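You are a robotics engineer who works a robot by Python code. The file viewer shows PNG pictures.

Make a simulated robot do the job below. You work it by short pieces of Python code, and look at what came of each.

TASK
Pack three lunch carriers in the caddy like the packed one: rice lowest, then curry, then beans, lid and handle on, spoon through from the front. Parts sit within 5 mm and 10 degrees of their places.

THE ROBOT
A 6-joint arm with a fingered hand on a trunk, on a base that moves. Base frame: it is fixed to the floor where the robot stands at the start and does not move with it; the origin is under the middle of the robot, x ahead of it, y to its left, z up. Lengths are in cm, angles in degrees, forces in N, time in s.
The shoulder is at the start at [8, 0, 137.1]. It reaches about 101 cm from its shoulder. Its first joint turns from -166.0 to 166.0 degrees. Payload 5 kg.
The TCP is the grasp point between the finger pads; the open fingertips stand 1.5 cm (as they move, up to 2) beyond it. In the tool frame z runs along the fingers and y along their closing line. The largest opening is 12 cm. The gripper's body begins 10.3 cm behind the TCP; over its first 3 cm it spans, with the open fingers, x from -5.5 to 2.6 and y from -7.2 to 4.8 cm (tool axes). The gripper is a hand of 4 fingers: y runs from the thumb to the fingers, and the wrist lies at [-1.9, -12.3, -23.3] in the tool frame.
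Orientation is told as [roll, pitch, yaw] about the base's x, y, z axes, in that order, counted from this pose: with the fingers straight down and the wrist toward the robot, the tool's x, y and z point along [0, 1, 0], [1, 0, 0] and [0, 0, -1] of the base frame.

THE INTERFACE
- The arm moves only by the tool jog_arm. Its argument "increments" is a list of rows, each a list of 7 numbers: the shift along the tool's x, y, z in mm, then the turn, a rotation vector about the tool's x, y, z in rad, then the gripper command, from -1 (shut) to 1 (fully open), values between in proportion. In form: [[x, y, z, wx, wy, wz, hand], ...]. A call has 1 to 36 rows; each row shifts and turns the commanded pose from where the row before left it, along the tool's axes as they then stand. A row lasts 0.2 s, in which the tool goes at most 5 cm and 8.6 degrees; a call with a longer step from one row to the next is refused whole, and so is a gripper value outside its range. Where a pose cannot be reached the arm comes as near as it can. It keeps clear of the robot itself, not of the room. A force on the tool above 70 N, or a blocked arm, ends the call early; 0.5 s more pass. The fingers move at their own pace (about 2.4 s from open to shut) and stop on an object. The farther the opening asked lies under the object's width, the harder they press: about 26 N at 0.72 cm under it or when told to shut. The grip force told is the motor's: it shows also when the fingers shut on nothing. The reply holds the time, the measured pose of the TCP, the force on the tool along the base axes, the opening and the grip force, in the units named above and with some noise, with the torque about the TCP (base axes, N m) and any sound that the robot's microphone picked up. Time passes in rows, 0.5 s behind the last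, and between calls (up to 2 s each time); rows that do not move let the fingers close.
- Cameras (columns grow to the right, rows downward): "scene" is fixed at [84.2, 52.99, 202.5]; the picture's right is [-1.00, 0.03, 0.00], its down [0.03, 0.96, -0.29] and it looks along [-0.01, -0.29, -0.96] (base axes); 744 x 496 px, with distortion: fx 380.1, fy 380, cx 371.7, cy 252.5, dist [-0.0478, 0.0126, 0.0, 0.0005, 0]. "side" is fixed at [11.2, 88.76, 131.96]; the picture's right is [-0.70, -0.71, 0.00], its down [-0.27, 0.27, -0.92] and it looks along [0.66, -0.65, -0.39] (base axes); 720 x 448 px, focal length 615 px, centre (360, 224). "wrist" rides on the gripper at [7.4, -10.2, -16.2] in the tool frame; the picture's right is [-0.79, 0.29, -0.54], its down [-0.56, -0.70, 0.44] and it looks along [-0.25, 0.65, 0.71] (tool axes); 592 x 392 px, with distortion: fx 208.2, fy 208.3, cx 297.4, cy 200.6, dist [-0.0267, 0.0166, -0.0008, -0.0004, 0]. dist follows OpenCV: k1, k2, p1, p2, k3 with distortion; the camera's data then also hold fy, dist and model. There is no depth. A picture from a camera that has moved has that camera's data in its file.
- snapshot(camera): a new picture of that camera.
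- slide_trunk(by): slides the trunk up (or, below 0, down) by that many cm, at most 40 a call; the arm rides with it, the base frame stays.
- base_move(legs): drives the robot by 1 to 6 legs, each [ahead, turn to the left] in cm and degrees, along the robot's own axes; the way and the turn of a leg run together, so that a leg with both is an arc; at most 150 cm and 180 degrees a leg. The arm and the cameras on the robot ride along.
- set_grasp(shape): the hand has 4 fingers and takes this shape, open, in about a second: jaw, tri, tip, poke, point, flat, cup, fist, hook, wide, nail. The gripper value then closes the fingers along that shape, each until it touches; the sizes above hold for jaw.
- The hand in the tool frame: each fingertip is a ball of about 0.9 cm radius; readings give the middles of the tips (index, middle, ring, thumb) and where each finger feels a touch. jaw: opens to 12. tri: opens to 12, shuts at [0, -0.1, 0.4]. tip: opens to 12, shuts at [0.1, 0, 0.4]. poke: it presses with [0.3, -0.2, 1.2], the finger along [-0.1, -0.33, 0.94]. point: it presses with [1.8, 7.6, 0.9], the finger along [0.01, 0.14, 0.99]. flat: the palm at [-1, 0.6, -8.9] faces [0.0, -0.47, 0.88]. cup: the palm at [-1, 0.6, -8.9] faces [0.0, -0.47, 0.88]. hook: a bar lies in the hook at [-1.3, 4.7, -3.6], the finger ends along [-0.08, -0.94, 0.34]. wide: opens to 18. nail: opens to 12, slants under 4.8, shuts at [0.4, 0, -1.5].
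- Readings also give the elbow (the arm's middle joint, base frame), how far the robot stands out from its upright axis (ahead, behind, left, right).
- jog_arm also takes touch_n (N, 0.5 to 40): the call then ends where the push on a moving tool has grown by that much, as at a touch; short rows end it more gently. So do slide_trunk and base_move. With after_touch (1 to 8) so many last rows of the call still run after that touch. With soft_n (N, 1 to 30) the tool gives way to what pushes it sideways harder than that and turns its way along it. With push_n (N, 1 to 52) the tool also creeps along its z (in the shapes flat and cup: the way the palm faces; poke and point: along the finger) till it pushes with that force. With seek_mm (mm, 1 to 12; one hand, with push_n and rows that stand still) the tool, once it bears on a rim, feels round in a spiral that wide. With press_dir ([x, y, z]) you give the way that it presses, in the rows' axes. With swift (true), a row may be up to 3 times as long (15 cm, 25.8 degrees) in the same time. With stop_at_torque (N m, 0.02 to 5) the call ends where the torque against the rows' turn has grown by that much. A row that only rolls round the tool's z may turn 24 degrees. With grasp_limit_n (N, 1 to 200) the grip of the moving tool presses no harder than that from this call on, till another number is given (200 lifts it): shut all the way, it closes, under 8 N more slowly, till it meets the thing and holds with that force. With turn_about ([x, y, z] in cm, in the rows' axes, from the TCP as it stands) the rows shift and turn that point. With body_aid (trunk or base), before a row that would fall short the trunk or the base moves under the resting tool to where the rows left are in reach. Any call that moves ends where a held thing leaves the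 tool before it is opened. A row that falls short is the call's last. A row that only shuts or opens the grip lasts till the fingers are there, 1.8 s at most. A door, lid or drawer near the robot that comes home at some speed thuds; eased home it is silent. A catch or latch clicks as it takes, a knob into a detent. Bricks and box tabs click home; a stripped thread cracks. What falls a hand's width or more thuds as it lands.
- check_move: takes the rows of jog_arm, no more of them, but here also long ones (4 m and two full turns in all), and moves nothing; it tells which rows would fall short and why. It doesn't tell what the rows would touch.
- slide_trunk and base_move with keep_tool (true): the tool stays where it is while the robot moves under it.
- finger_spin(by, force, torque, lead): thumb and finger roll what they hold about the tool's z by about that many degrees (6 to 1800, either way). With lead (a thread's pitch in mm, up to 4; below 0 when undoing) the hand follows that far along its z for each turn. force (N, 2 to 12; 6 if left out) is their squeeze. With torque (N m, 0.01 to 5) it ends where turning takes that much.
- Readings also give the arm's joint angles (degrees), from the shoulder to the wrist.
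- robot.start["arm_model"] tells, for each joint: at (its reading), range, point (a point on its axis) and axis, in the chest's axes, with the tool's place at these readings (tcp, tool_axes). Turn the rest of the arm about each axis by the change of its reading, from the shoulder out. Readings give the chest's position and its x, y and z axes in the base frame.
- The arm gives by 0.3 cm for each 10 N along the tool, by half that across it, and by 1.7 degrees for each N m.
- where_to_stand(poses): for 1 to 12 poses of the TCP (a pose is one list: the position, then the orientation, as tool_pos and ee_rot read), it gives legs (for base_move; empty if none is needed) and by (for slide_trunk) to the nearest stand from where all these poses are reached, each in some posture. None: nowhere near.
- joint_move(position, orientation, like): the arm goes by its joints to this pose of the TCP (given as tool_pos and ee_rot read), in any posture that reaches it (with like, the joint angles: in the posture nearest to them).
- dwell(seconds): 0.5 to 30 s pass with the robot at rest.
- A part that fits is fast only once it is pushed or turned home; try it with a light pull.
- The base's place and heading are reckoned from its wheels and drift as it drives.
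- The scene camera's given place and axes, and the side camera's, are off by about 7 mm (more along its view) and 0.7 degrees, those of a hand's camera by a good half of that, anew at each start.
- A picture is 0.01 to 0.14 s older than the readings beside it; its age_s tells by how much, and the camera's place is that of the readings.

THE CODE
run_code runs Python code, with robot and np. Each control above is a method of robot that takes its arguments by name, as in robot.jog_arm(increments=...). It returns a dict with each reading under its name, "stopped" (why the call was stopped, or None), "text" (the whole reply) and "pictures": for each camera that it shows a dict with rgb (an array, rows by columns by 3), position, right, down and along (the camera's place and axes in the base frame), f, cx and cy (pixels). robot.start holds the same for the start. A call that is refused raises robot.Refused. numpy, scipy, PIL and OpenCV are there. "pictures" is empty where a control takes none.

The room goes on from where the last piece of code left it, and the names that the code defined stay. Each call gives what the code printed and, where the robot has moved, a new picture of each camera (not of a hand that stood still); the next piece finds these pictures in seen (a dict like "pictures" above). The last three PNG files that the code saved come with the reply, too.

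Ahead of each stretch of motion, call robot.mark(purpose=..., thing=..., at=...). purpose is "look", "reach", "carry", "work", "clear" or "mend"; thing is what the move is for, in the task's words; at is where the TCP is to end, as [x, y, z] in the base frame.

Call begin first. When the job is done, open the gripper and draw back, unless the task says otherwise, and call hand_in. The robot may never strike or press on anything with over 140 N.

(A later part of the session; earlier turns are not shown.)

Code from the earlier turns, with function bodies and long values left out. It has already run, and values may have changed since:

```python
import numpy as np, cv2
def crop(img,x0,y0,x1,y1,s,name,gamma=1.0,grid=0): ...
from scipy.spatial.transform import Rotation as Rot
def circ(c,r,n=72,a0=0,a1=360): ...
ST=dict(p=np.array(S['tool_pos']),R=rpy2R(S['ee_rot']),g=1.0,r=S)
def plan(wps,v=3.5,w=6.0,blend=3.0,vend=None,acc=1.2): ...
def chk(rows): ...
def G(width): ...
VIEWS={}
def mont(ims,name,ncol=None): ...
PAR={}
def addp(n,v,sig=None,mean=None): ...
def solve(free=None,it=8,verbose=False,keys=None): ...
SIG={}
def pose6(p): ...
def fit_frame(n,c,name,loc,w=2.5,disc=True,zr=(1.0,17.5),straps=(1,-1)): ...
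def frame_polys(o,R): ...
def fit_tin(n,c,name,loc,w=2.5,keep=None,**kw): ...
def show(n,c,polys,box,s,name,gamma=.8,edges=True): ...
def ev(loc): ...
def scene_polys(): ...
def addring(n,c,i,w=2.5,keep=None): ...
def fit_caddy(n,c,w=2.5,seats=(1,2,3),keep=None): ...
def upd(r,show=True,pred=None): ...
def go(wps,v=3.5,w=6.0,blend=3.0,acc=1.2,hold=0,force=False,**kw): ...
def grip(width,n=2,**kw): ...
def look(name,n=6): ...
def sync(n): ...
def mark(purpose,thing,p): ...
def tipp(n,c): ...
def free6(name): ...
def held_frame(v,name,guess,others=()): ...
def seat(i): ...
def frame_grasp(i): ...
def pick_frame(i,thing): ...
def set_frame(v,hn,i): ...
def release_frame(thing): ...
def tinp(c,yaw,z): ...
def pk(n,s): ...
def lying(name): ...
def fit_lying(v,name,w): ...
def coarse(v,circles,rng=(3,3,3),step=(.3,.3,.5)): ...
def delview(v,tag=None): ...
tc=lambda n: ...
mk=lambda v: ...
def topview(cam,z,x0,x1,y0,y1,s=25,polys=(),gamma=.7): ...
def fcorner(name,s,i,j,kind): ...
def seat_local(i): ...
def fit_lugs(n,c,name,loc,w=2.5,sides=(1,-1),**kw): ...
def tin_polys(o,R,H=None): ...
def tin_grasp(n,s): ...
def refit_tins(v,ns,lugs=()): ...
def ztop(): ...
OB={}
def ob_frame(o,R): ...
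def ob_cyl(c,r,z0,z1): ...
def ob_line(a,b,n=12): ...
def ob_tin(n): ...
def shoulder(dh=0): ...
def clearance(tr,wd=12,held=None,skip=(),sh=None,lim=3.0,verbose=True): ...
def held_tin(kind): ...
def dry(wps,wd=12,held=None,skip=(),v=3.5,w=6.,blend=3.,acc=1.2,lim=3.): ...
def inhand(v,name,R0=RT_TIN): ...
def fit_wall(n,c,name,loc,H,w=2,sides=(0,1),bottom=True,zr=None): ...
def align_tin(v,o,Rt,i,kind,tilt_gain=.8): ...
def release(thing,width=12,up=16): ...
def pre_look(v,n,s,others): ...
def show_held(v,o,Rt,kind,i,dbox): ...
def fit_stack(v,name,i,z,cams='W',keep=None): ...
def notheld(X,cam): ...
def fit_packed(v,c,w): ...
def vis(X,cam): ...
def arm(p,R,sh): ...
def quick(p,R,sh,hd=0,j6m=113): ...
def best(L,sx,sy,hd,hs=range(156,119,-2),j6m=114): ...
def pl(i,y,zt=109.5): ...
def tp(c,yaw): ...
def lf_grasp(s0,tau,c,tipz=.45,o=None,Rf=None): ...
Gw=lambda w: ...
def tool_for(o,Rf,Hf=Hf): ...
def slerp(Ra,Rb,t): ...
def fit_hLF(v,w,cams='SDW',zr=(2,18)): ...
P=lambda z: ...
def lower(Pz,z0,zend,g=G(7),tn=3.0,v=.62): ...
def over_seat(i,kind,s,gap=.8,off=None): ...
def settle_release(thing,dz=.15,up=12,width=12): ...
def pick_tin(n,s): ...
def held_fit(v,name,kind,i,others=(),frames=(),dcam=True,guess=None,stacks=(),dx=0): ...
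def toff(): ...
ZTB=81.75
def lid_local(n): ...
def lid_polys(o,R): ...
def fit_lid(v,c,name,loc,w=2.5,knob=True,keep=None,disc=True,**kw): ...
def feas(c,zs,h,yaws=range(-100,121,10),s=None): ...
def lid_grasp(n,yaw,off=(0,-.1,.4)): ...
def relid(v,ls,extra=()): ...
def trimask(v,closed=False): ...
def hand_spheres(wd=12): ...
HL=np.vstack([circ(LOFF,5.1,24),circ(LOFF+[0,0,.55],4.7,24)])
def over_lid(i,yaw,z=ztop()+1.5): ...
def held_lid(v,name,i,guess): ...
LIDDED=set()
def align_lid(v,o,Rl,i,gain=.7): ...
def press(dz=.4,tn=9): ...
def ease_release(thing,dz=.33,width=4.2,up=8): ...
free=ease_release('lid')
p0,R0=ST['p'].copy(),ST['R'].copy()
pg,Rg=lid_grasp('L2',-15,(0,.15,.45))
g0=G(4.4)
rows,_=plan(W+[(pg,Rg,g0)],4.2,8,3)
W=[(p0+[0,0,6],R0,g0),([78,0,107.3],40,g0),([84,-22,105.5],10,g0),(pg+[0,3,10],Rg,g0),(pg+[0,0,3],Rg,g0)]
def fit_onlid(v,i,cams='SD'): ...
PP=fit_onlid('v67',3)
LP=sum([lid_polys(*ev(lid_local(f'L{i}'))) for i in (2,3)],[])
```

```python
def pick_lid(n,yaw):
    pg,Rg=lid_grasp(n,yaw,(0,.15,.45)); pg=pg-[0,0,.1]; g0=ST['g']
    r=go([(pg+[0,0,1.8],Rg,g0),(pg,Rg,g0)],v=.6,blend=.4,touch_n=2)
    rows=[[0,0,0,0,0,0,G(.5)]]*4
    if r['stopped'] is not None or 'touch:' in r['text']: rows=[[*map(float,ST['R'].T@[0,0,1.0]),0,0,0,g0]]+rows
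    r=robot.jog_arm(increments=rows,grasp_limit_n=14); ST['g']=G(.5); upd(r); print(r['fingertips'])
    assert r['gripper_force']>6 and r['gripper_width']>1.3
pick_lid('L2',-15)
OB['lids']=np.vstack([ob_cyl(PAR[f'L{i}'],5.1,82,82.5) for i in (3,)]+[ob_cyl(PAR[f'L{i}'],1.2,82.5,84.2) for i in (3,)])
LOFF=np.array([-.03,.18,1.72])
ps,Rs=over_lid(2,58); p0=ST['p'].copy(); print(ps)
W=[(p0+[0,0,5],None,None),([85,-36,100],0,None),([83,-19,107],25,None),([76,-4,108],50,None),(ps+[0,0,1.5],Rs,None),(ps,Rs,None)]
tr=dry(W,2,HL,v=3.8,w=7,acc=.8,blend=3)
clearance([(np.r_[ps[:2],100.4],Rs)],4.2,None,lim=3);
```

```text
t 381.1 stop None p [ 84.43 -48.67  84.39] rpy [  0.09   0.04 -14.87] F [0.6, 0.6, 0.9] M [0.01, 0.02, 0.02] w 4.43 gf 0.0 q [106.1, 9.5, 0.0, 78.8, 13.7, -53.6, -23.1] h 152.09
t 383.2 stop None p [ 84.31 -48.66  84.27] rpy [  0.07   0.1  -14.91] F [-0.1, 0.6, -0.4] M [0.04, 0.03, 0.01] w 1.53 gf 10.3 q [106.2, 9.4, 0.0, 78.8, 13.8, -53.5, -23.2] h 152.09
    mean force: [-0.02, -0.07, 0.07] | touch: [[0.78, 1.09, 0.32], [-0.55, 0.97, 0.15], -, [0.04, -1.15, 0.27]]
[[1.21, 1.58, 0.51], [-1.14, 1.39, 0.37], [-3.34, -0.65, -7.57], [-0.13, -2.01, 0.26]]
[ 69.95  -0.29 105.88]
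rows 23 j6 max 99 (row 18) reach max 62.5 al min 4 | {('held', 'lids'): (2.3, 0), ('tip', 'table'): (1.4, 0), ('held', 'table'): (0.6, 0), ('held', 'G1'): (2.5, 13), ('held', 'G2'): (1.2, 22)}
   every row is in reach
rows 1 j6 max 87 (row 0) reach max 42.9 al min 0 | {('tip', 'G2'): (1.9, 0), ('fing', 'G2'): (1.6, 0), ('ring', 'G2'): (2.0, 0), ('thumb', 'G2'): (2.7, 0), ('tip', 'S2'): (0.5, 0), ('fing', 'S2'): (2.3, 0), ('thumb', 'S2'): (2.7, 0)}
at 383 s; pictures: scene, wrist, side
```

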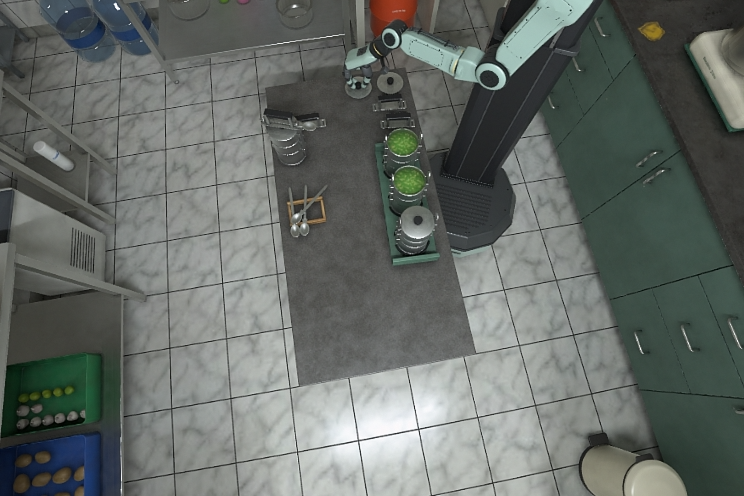

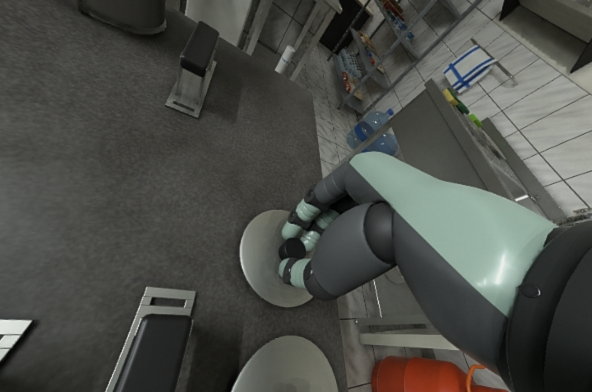

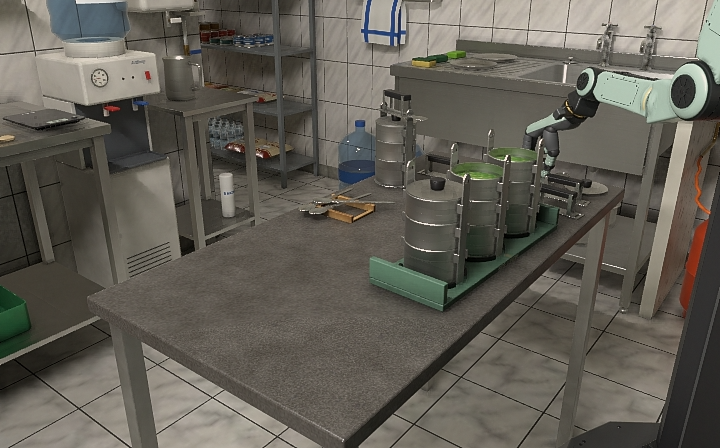

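```python
look('v68')
mark('carry','lid',np.r_[ps[:2],100.4])
r=go(W,v=3.8,w=7,acc=.8,blend=3,hold=2); print(r['fingertips'])
look('v69'); o,Rl=held_lid('v69','hL2',2,np.r_[.1,.05,1.72,0,0,0])
PP=lid_polys(o,Rl)+[circ(PAR['sB2'],5.08,49,0,367.5)]+frame_polys(*ev(seat_local(2)))
show('v69','W',PP,(190,180,350,340),7,'a.png',gamma=.7); show('v69','D',PP,(430,90,530,190),10,'b.png',gamma=.7);
```

```text
t 388.4 stop None p [ 70.23   0.07 105.77] rpy [ 0.02  0.24 57.8 ] F [0.6, -0.4, -0.7] M [0.01, 0.0, 0.0] w 1.48 gf 13.9 q [51.7, -0.8, 0.0, 128.6, 21.1, -96.5, -28.4] h 152.09
    mean force: [-0.22, 0.85, -0.85] | touch: [[0.8, 1.23, 0.35], [-0.66, 1.11, 0.21], -, [0.03, -1.08, 0.21]]
[[1.21, 1.58, 0.51], [-1.14, 1.39, 0.37], [-3.4, -0.44, -7.78], [0.04, -1.83, 0.36]]
in hand [ 0.03  0.09  1.65  1.27 -1.83 -0.  ] [0.02 0.03 0.05 0.52 0.45 0.01] n [-0.06  0.09 -0.1   0.07  0.01 -0.04]
lid [ 70.19   0.25 104.03] [  1.46   1.76 147.78] tin [70.07 -0.15 98.46] frame [69.95 -0.09  3.38]
at 388 s; pictures: scene, wrist, side, a.png, b.png
```

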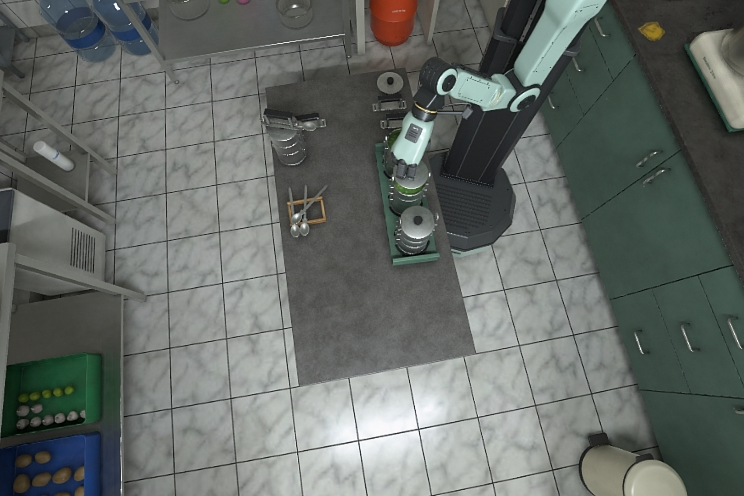

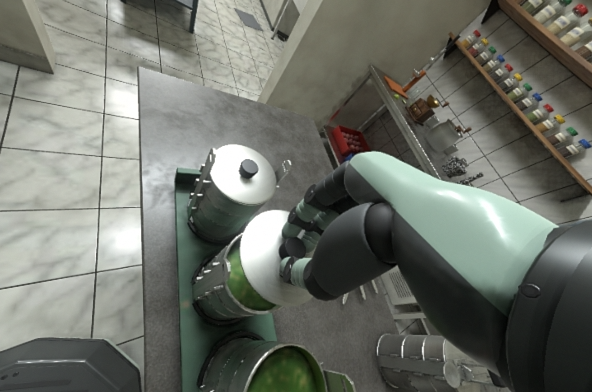

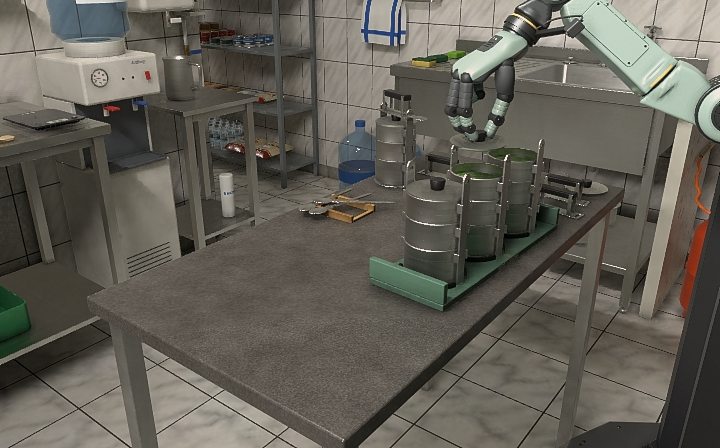

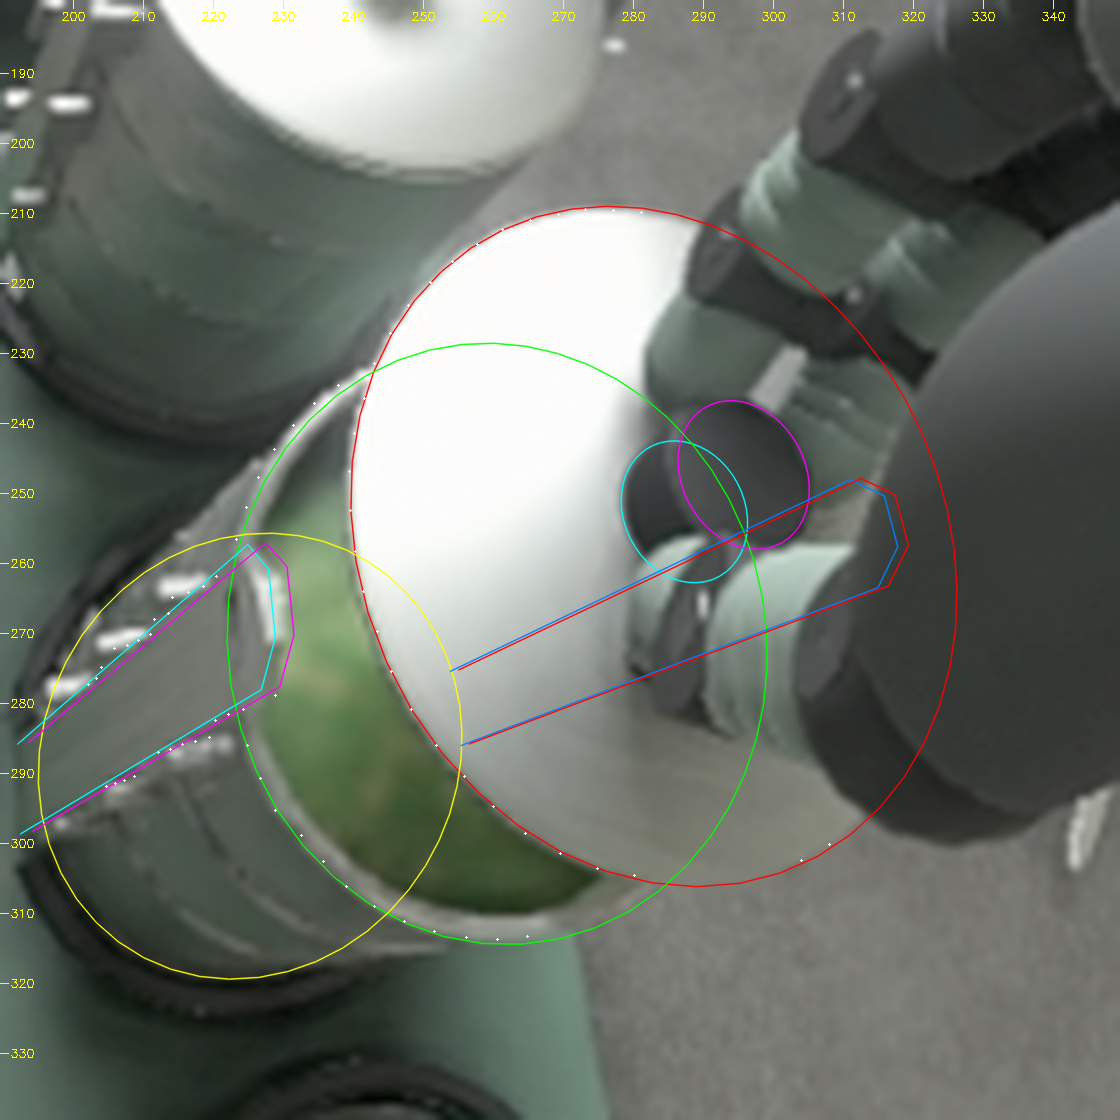

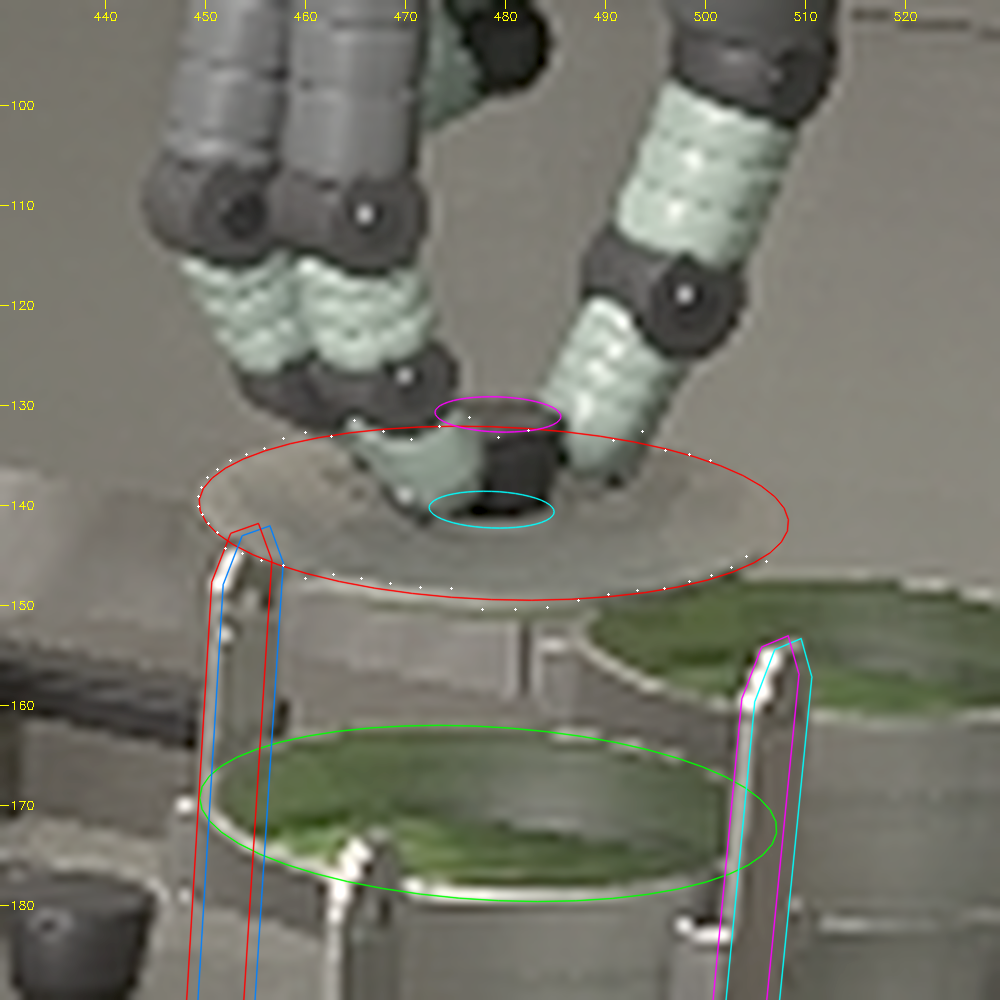

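```python
Pz=align_lid('v69',o,Rl,2,.5); print(Pz(o[2])[0]-ST['p'])
z=lower(Pz,o[2]-.05,97.9,g=ST['g'],tn=3.0,v=.5); print(ST['r']['fingertips'])
if z<98.95:
    mark('work','lid',ST['p']-[0,0,.2]); r=press(.4,8)
look('v70')
PP=lid_polys(np.r_[PAR['sB2'][:2],98.75],np.eye(3))+frame_polys(*ev(seat_local(2)))
show('v70','W',PP,(190,180,350,340),7,'a.png',gamma=.7); crop(VIEWS['v70']['D'].img,430,125,530,215,10,'b.png',gamma=.7,grid=10);
```

```text
[-0.14 -0.41 -0.  ]
t 391.6 stop stopped in row 13: the force on the tool changed by as much as was asked; the commanded pose now lies on the row's line, as far along as the tool got p [ 70.15  -0.57 100.73] rpy [ 0.41 -0.62 57.87] F [0.0, 0.8, -0.3] M [-0.02, 0.0, -0.04] w 1.48 gf 11.3 q [53.3, -4.9, 0.0, 123.1, 22.6, -87.5, -33.0] h 152.08
    touch: [[0.77, 1.14, 0.43], [-0.65, 1.08, 0.31], -, [0.11, -1.22, 0.34]] | stopped in row 13: the force on the tool changed by as much as was asked; the commanded pose now lies on the row's line, as far along as the tool got
rim z 99.08434185113131
[[1.17, 1.7, 0.52], [-1.14, 1.39, 0.37], [-3.4, -0.44, -7.78], [0.06, -1.88, 0.33]]
at 392 s; pictures: scene, wrist, side, a.png, b.png
```

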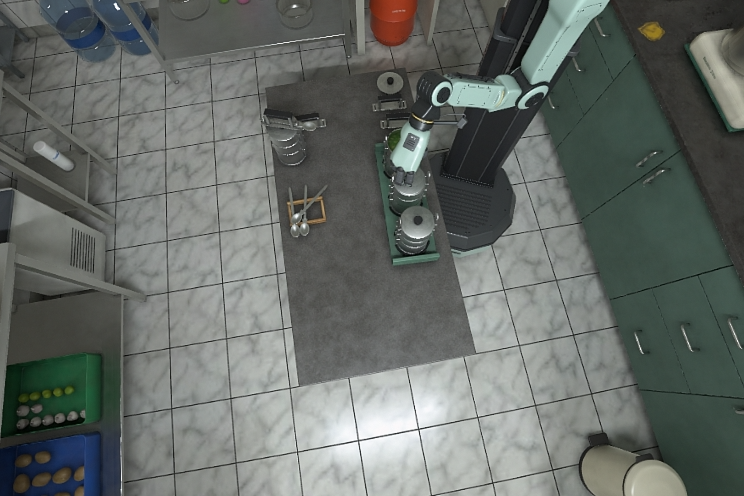

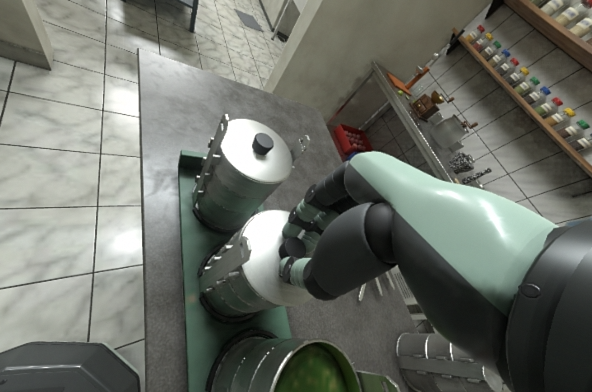

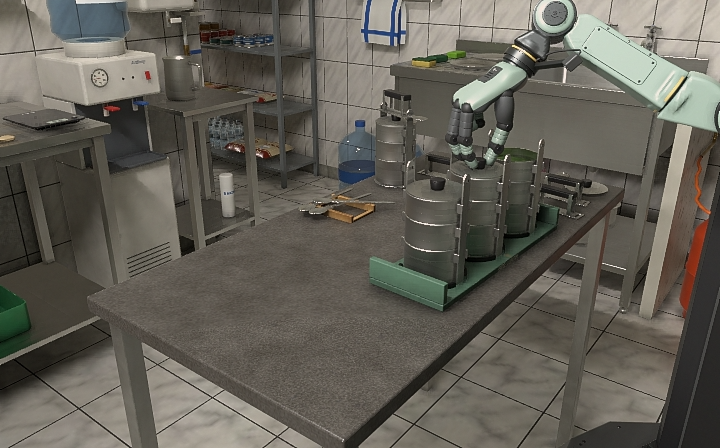

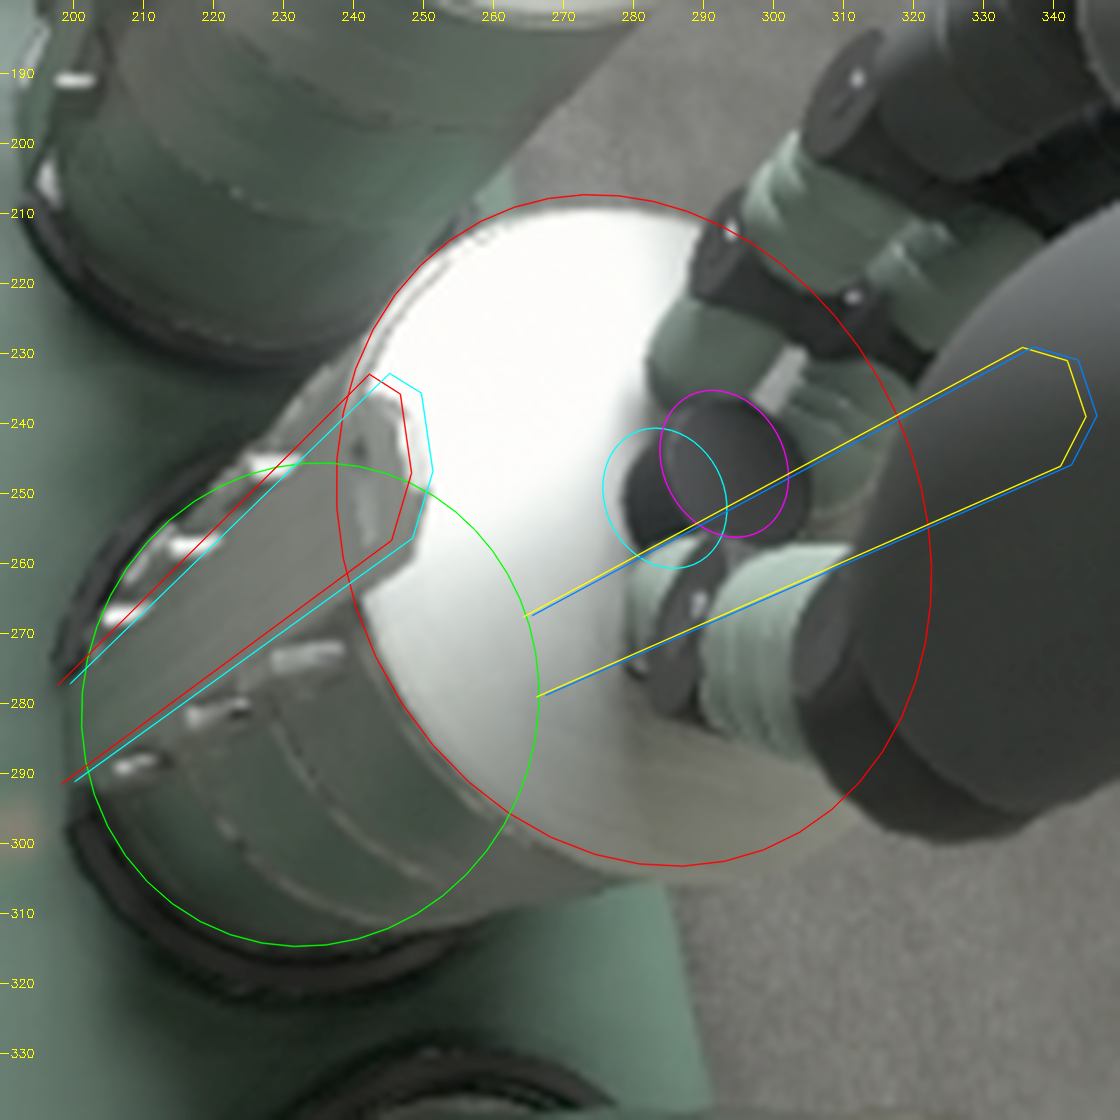

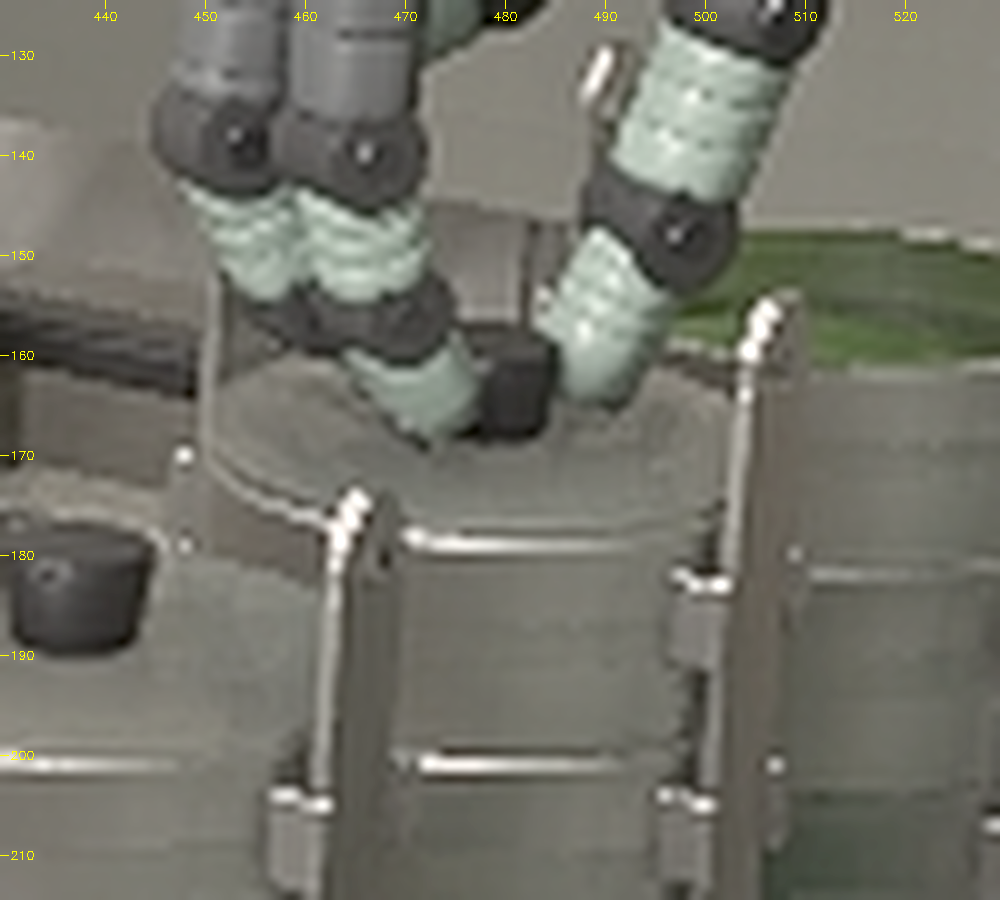

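```python
v='v70'; trimask(v,True)
for w in (3,1.5):
    fit_frame(v,'W','G2',seat_local(2),w,disc=False,zr=(8,18.5),straps=(-1,)); fit_frame(v,'W','G3',seat_local(3),w,disc=False,zr=(8,18.5),straps=(-1,))
    fit_tin(v,'W','sB1',(['sB1'],lambda a:(a,np.eye(3))),w); fit_lid(v,'W','OL3',(['OL3'],lambda p:pose6(p)),w)
    fit_lid(v,'D','hL2',inhand(v,'hL2'),2,knob=True,disc=False); fit_lid(v,'W','hL2',inhand(v,'hL2'),2,knob=False,keep=lambda X,cam:(cam.proj(X)[:,1]>268)|(cam.proj(X)[:,0]>265))
    solve(['n_'+v],it=3)
o,Rl=ev(inhand(v,'hL2')); print(PAR['n_'+v],o,Rot.from_matrix(Rl).as_euler('xyz',degrees=True),PAR['sB2'],ST['r']['tool_pos'],VIEWS['v69']['r']['tool_pos'])
PP=lid_polys(o,Rl)+[circ(PAR['sB2'],5.08,49,0,367.5)]+frame_polys(*ev(seat_local(2)))+lid_polys(*pose6(PAR['OL3']))
show(v,'W',PP,(180,110,350,340),5,'a.png',gamma=.7); show(v,'D',PP,(430,125,530,215),10,'b.png',gamma=.7);
```

```text
[ 0.05  0.13 -0.1   0.08  0.   -0.07] [70.22 -0.32 98.98] [  0.58   1.37 147.81] [70.07 -0.15 98.46] [70.03, -1.58, 100.75] [70.22, -0.84, 105.86]
at 392 s; pictures: a.png, b.png
```

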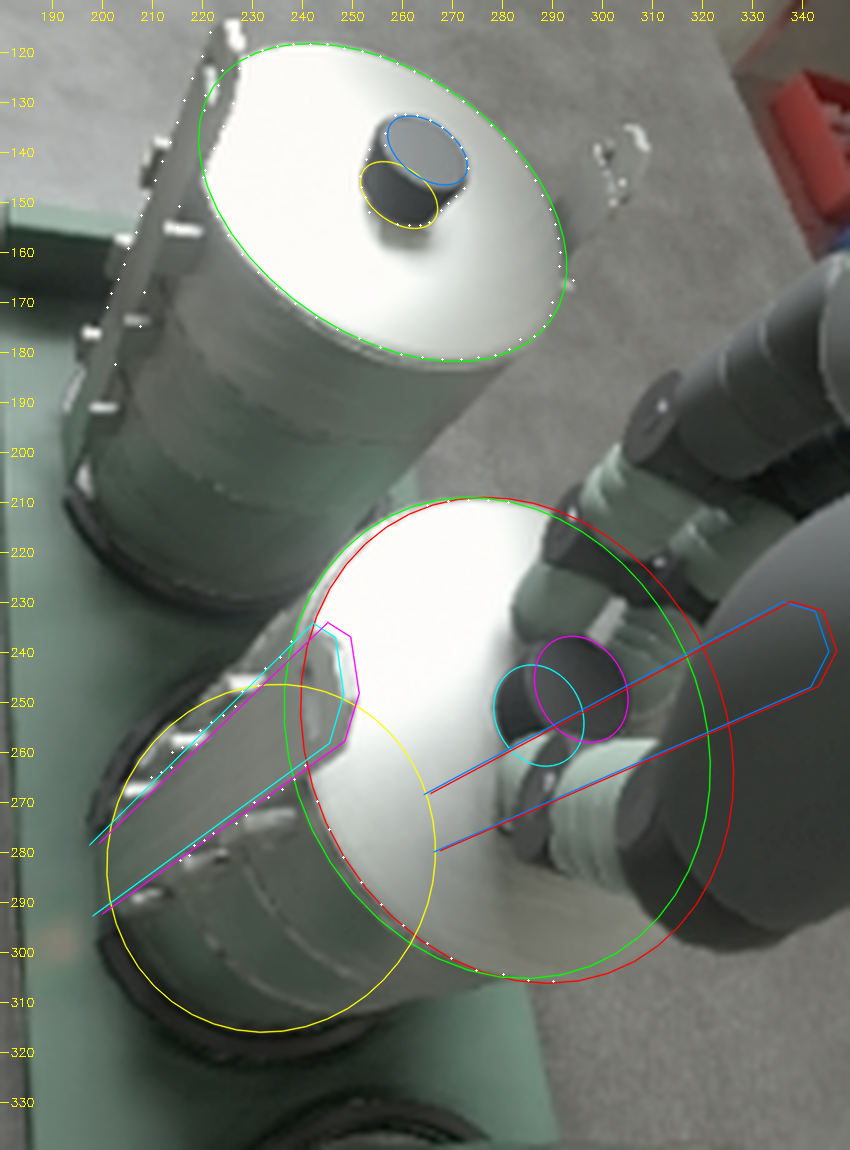

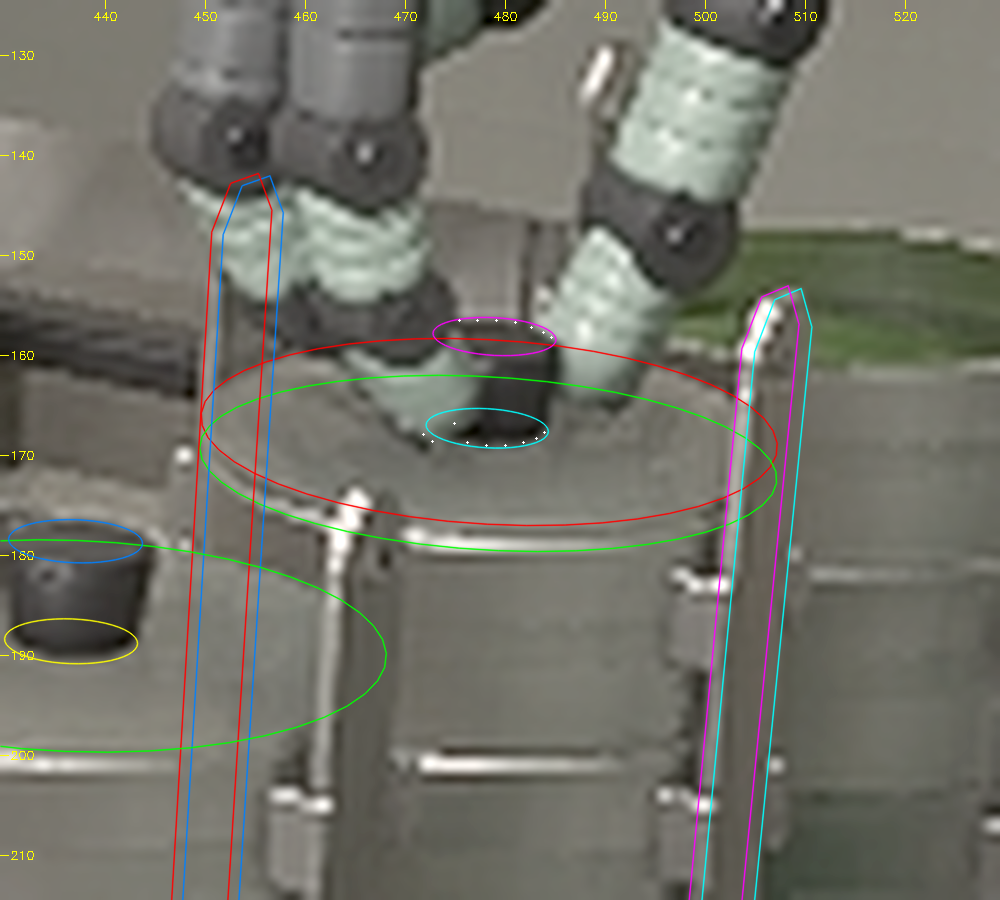

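```python
mark('work','lid',ST['p']+[-.17,.22,-.3]); R=ST['R']; z0=ST['p'][2]
rows=[[*map(float,R.T@np.array(d)),0,0,0,ST['g']] for d in ([-.85,1.1,0.2],[-.85,1.1,0],[0,0,-.7])+([0,0,-1.2],)*5]
r=robot.jog_arm(increments=rows,touch_n=8); upd(r); print(z0-ST['p'][2],r['fingertips'])
look('v71')
crop(VIEWS['v71']['W'].img,210,195,330,320,8,'a.png',gamma=.7,grid=10); mont([crop(VIEWS[v]['D'].img,440,150,520,195,10,None,gamma=.7,grid=10) for v in ('v70','v71')],'b.png',1)
```

```text
t 393.9 stop stopped in row 8: the force on the tool changed by as much as was asked; the commanded pose now lies on the row's line, as far along as the tool got p [ 70.01  -0.33 100.47] rpy [ 0.47 -0.65 57.73] F [0.4, 0.4, 0.6] M [0.06, 0.0, -0.03] w 1.41 gf 14.3 q [52.9, -5.2, 0.0, 123.0, 22.4, -86.9, -32.7] h 152.09
    touch: [[0.79, 1.23, 0.52], [-0.64, 0.96, 0.43], -, [0.06, -1.15, 0.12]] | stopped in row 8: the force on the tool changed by as much as was asked; the commanded pose now lies on the row's line, as far along as the tool got
0.26249367610901686 [[1.21, 1.63, 0.55], [-1.13, 1.41, 0.47], [-3.4, -0.44, -7.78], [0.06, -1.88, 0.33]]
at 394 s; pictures: scene, wrist, side, a.png, b.png
```

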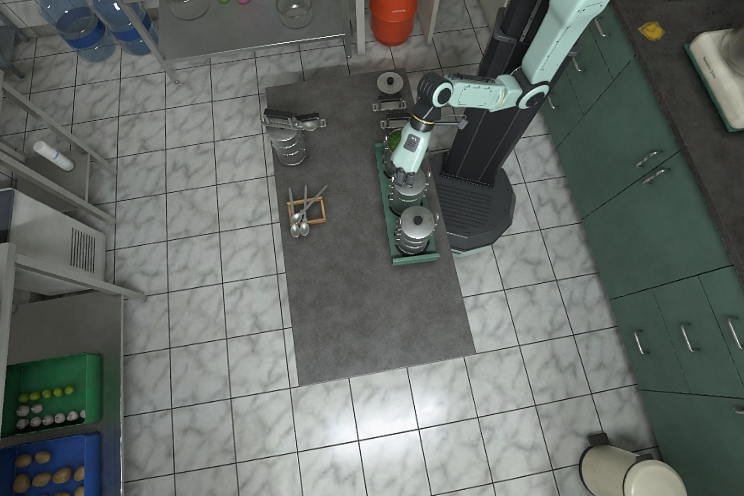

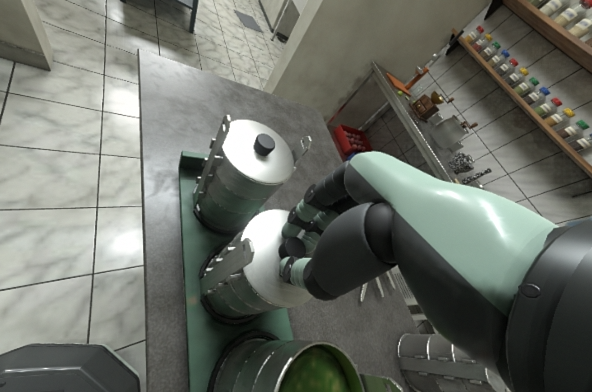

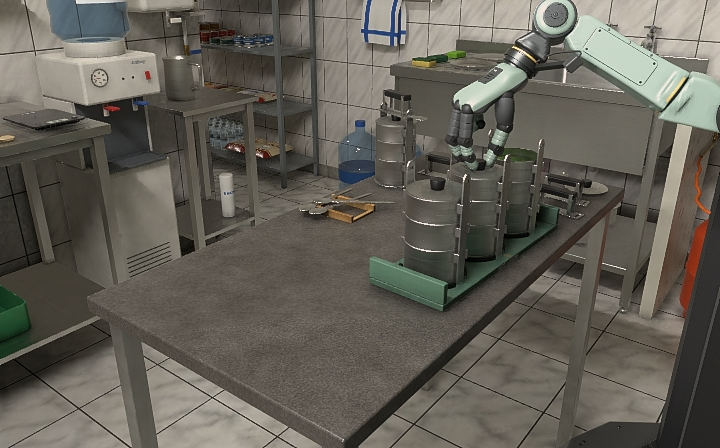

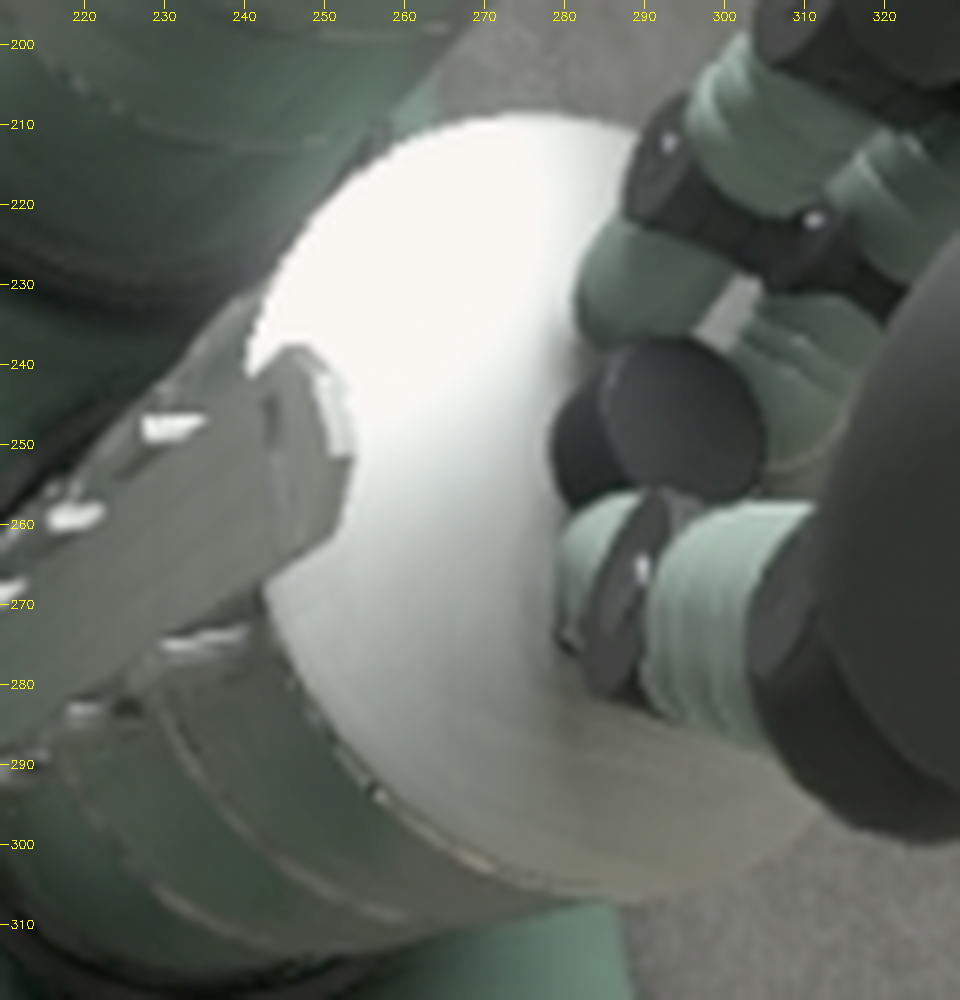

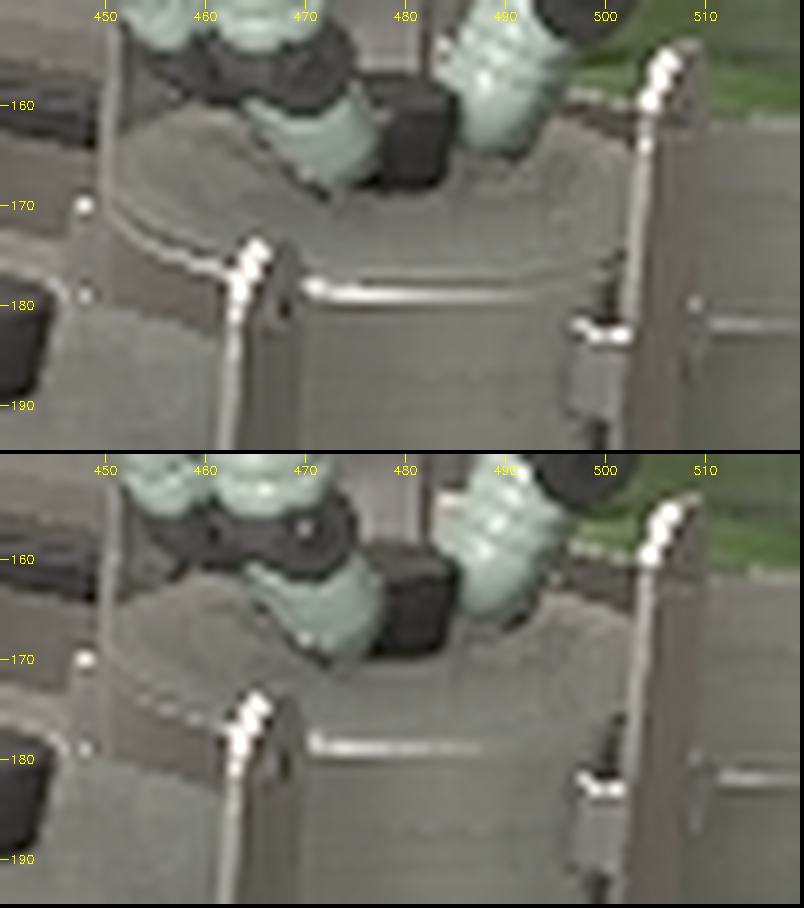

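```python
free=release('lid',4.4,8); assert free
LIDDED.add(2); OB['S2']=np.vstack([ob_cyl(PAR['G2'],5.1,83.5,98.7),ob_cyl(PAR['G2'],1.2,98.7,100.4)])
p0,R0=ST['p'].copy(),ST['R'].copy(); pg,Rg=lid_grasp('L3',-22,(0,.15,.45)); print(pg); g0=G(4.4)
W=[(p0+[0,0,6.5],R0,g0),([74,-14,107.5],30,g0),([75,-32,105],0,g0),(pg+[0.5,2,10],Rg,g0),(pg+[0,0,3],Rg,g0)]
tr=dry(W,4.4,v=4.2,w=8,blend=3)
rows,_=plan(W+[(pg,Rg,g0)],4.2,8,3); print(chk(rows)); clearance([(pg,Rg)],4.4,None,('lids',),lim=5);
```

```text
t 395.8 stop None p [ 70.01  -0.34 100.46] rpy [ 0.46 -0.59 57.73] F [0.7, 0.3, 0.7] M [-0.02, 0.04, -0.01] w 4.61 gf 0.1 q [52.9, -5.1, 0.0, 122.9, 22.3, -87.0, -32.7] h 152.09
    mean force: [-0.01, 0.09, 0.93] | touch: [-, -, -, [0.43, -3.74, 1.53]]
   tips [[1.16, 3.05, 0.48], [-1.11, 3.11, 0.53], [-3.32, -0.82, -6.59], [0.0, -3.32, 0.31]]
   free False
Traceback (most recent call last):
  File "code143", line 1, in <module>
    free=release('lid',4.4,8); assert free
                                      ^^^^
AssertionError
at 396 s; pictures: scene, wrist, side
```

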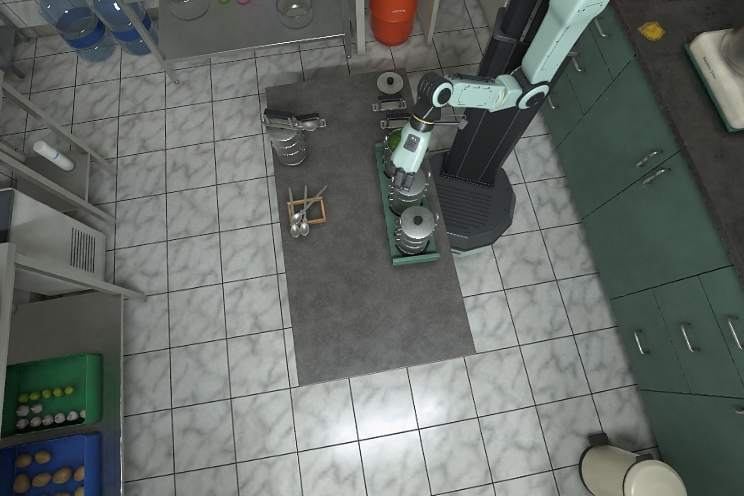

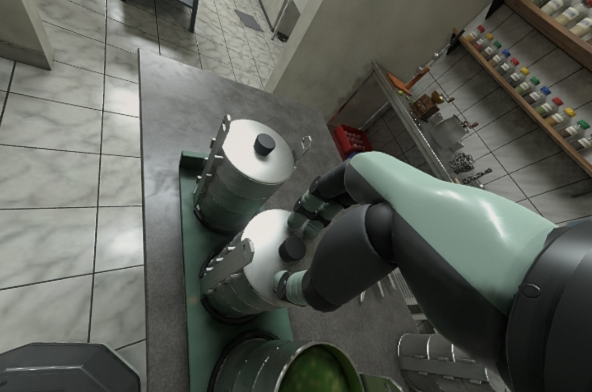

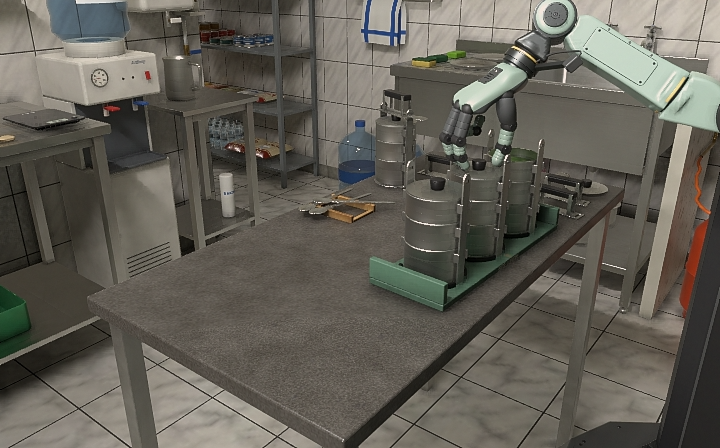

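```python
LIDDED.add(2); OB['S2']=np.vstack([ob_cyl(PAR['G2'],5.1,83.5,98.7),ob_cyl(PAR['G2'],1.2,98.7,100.4)])
p0,R0=ST['p'].copy(),ST['R'].copy(); pg,Rg=lid_grasp('L3',-22,(0,.15,.45)); print(pg); g0=G(4.4)
W=[(p0+[0,0,6.5],R0,g0),([74,-14,107.5],30,g0),([75,-32,105],0,g0),(pg+[0.5,2,10],Rg,g0),(pg+[0,0,3],Rg,g0)]
tr=dry(W,4.4,v=4.2,w=8,blend=3)
rows,_=plan(W+[(pg,Rg,g0)],4.2,8,3); print(robot.check_move(increments=rows)['text']); clearance([(pg,Rg)],4.4,None,('lids',),lim=5);
```

```text
[ 72.   -50.29  84.18]
rows 20 j6 max 98 (row 3) reach max 54.3 al min -1 | {('tip', 'G2'): (1.8, 0), ('fing', 'G2'): (1.6, 0), ('ring', 'G2'): (2.7, 0), ('thumb', 'G2'): (2.8, 0), ('tip', 'S2'): (1.0, 0), ('fing', 'S2'): (2.2, 0), ('thumb', 'S2'): (2.2, 0), ('tip', 'lids'): (2.3, 19)}
   every row is in reach
every row is in reach
fingertips at the last pose, as now bent (base frame): [[73.7, -51.4, 83.5], [72.8, -53.4, 83.5], [68.3, -53.9, 90.6], [67.4, -49.9, 83.7]]
rows 1 j6 max 56 (row 0) reach max 56.7 al min 1 | {('tip', 'table'): (0.8, 0), ('fing', 'table'): (2.6, 0), ('thumb', 'table'): (3.0, 0)}
at 396 s; pictures: scene, wrist, side
```

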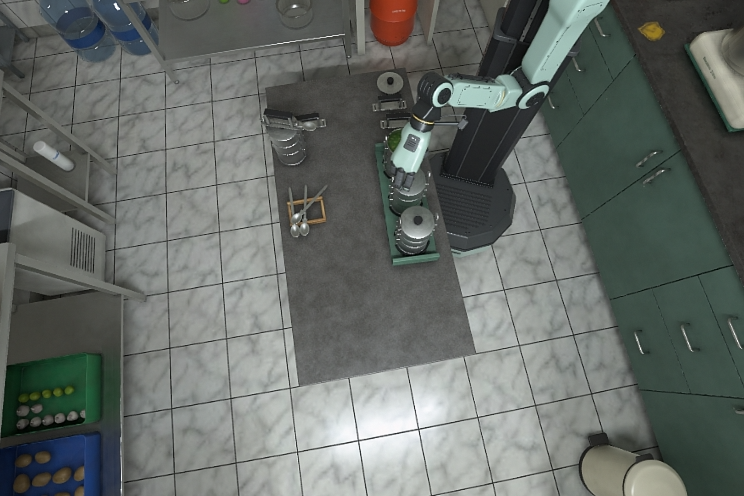

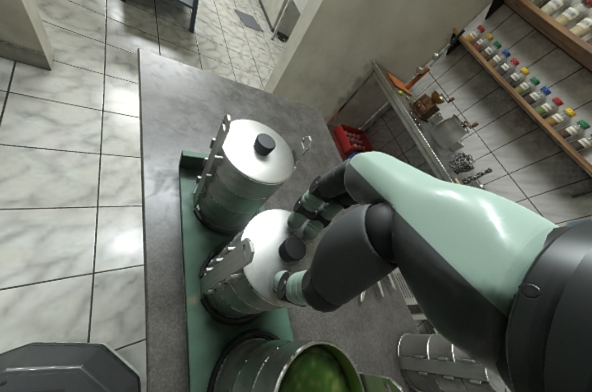

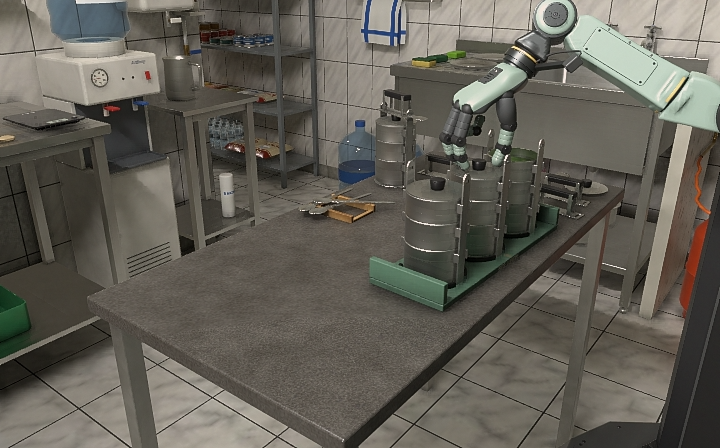

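```python
mark('reach','lid',pg)
r=go(W,v=4.2,w=8,blend=3)
look('v72'); trimask('v72'); relid('v72',(3,))
PP=fit_onlid('v72',2)
LP=sum([lid_polys(*ev(lid_local(f'L{i}'))) for i in (3,)],[])
show('v72','W',LP+tipp('v72','W'),(200,170,400,360),5,'a.png',gamma=.7)
mont([show('v72','D',PP,(435,135,535,215),9,None,gamma=.7),crop(VIEWS['v72']['D'].img,435,135,535,215,9,None,gamma=.7)],'b.png');
```

```text
t 400.3 stop None p [ 71.91 -50.26  87.09] rpy [  0.09   0.21 -21.84] F [-1.1, 0.1, -0.3] M [0.0, 0.01, 0.0] w 4.43 gf 0.1 q [117.4, -4.3, 0.0, 99.4, 15.5, -61.7, -26.2] h 152.09
n [ 0.06 -0.   -0.09  0.01 -0.01  0.  ] [array([ 72.14, -50.34])] at [ 71.88 -50.24  86.91]
OL2 [70.07 -0.08 98.79  0.23  0.14 -0.  ] [0.04 0.05 0.03 0.44 0.48 0.01] tin [70.07 -0.15 98.46]
at 400 s; pictures: scene, wrist, side, a.png, b.png
```

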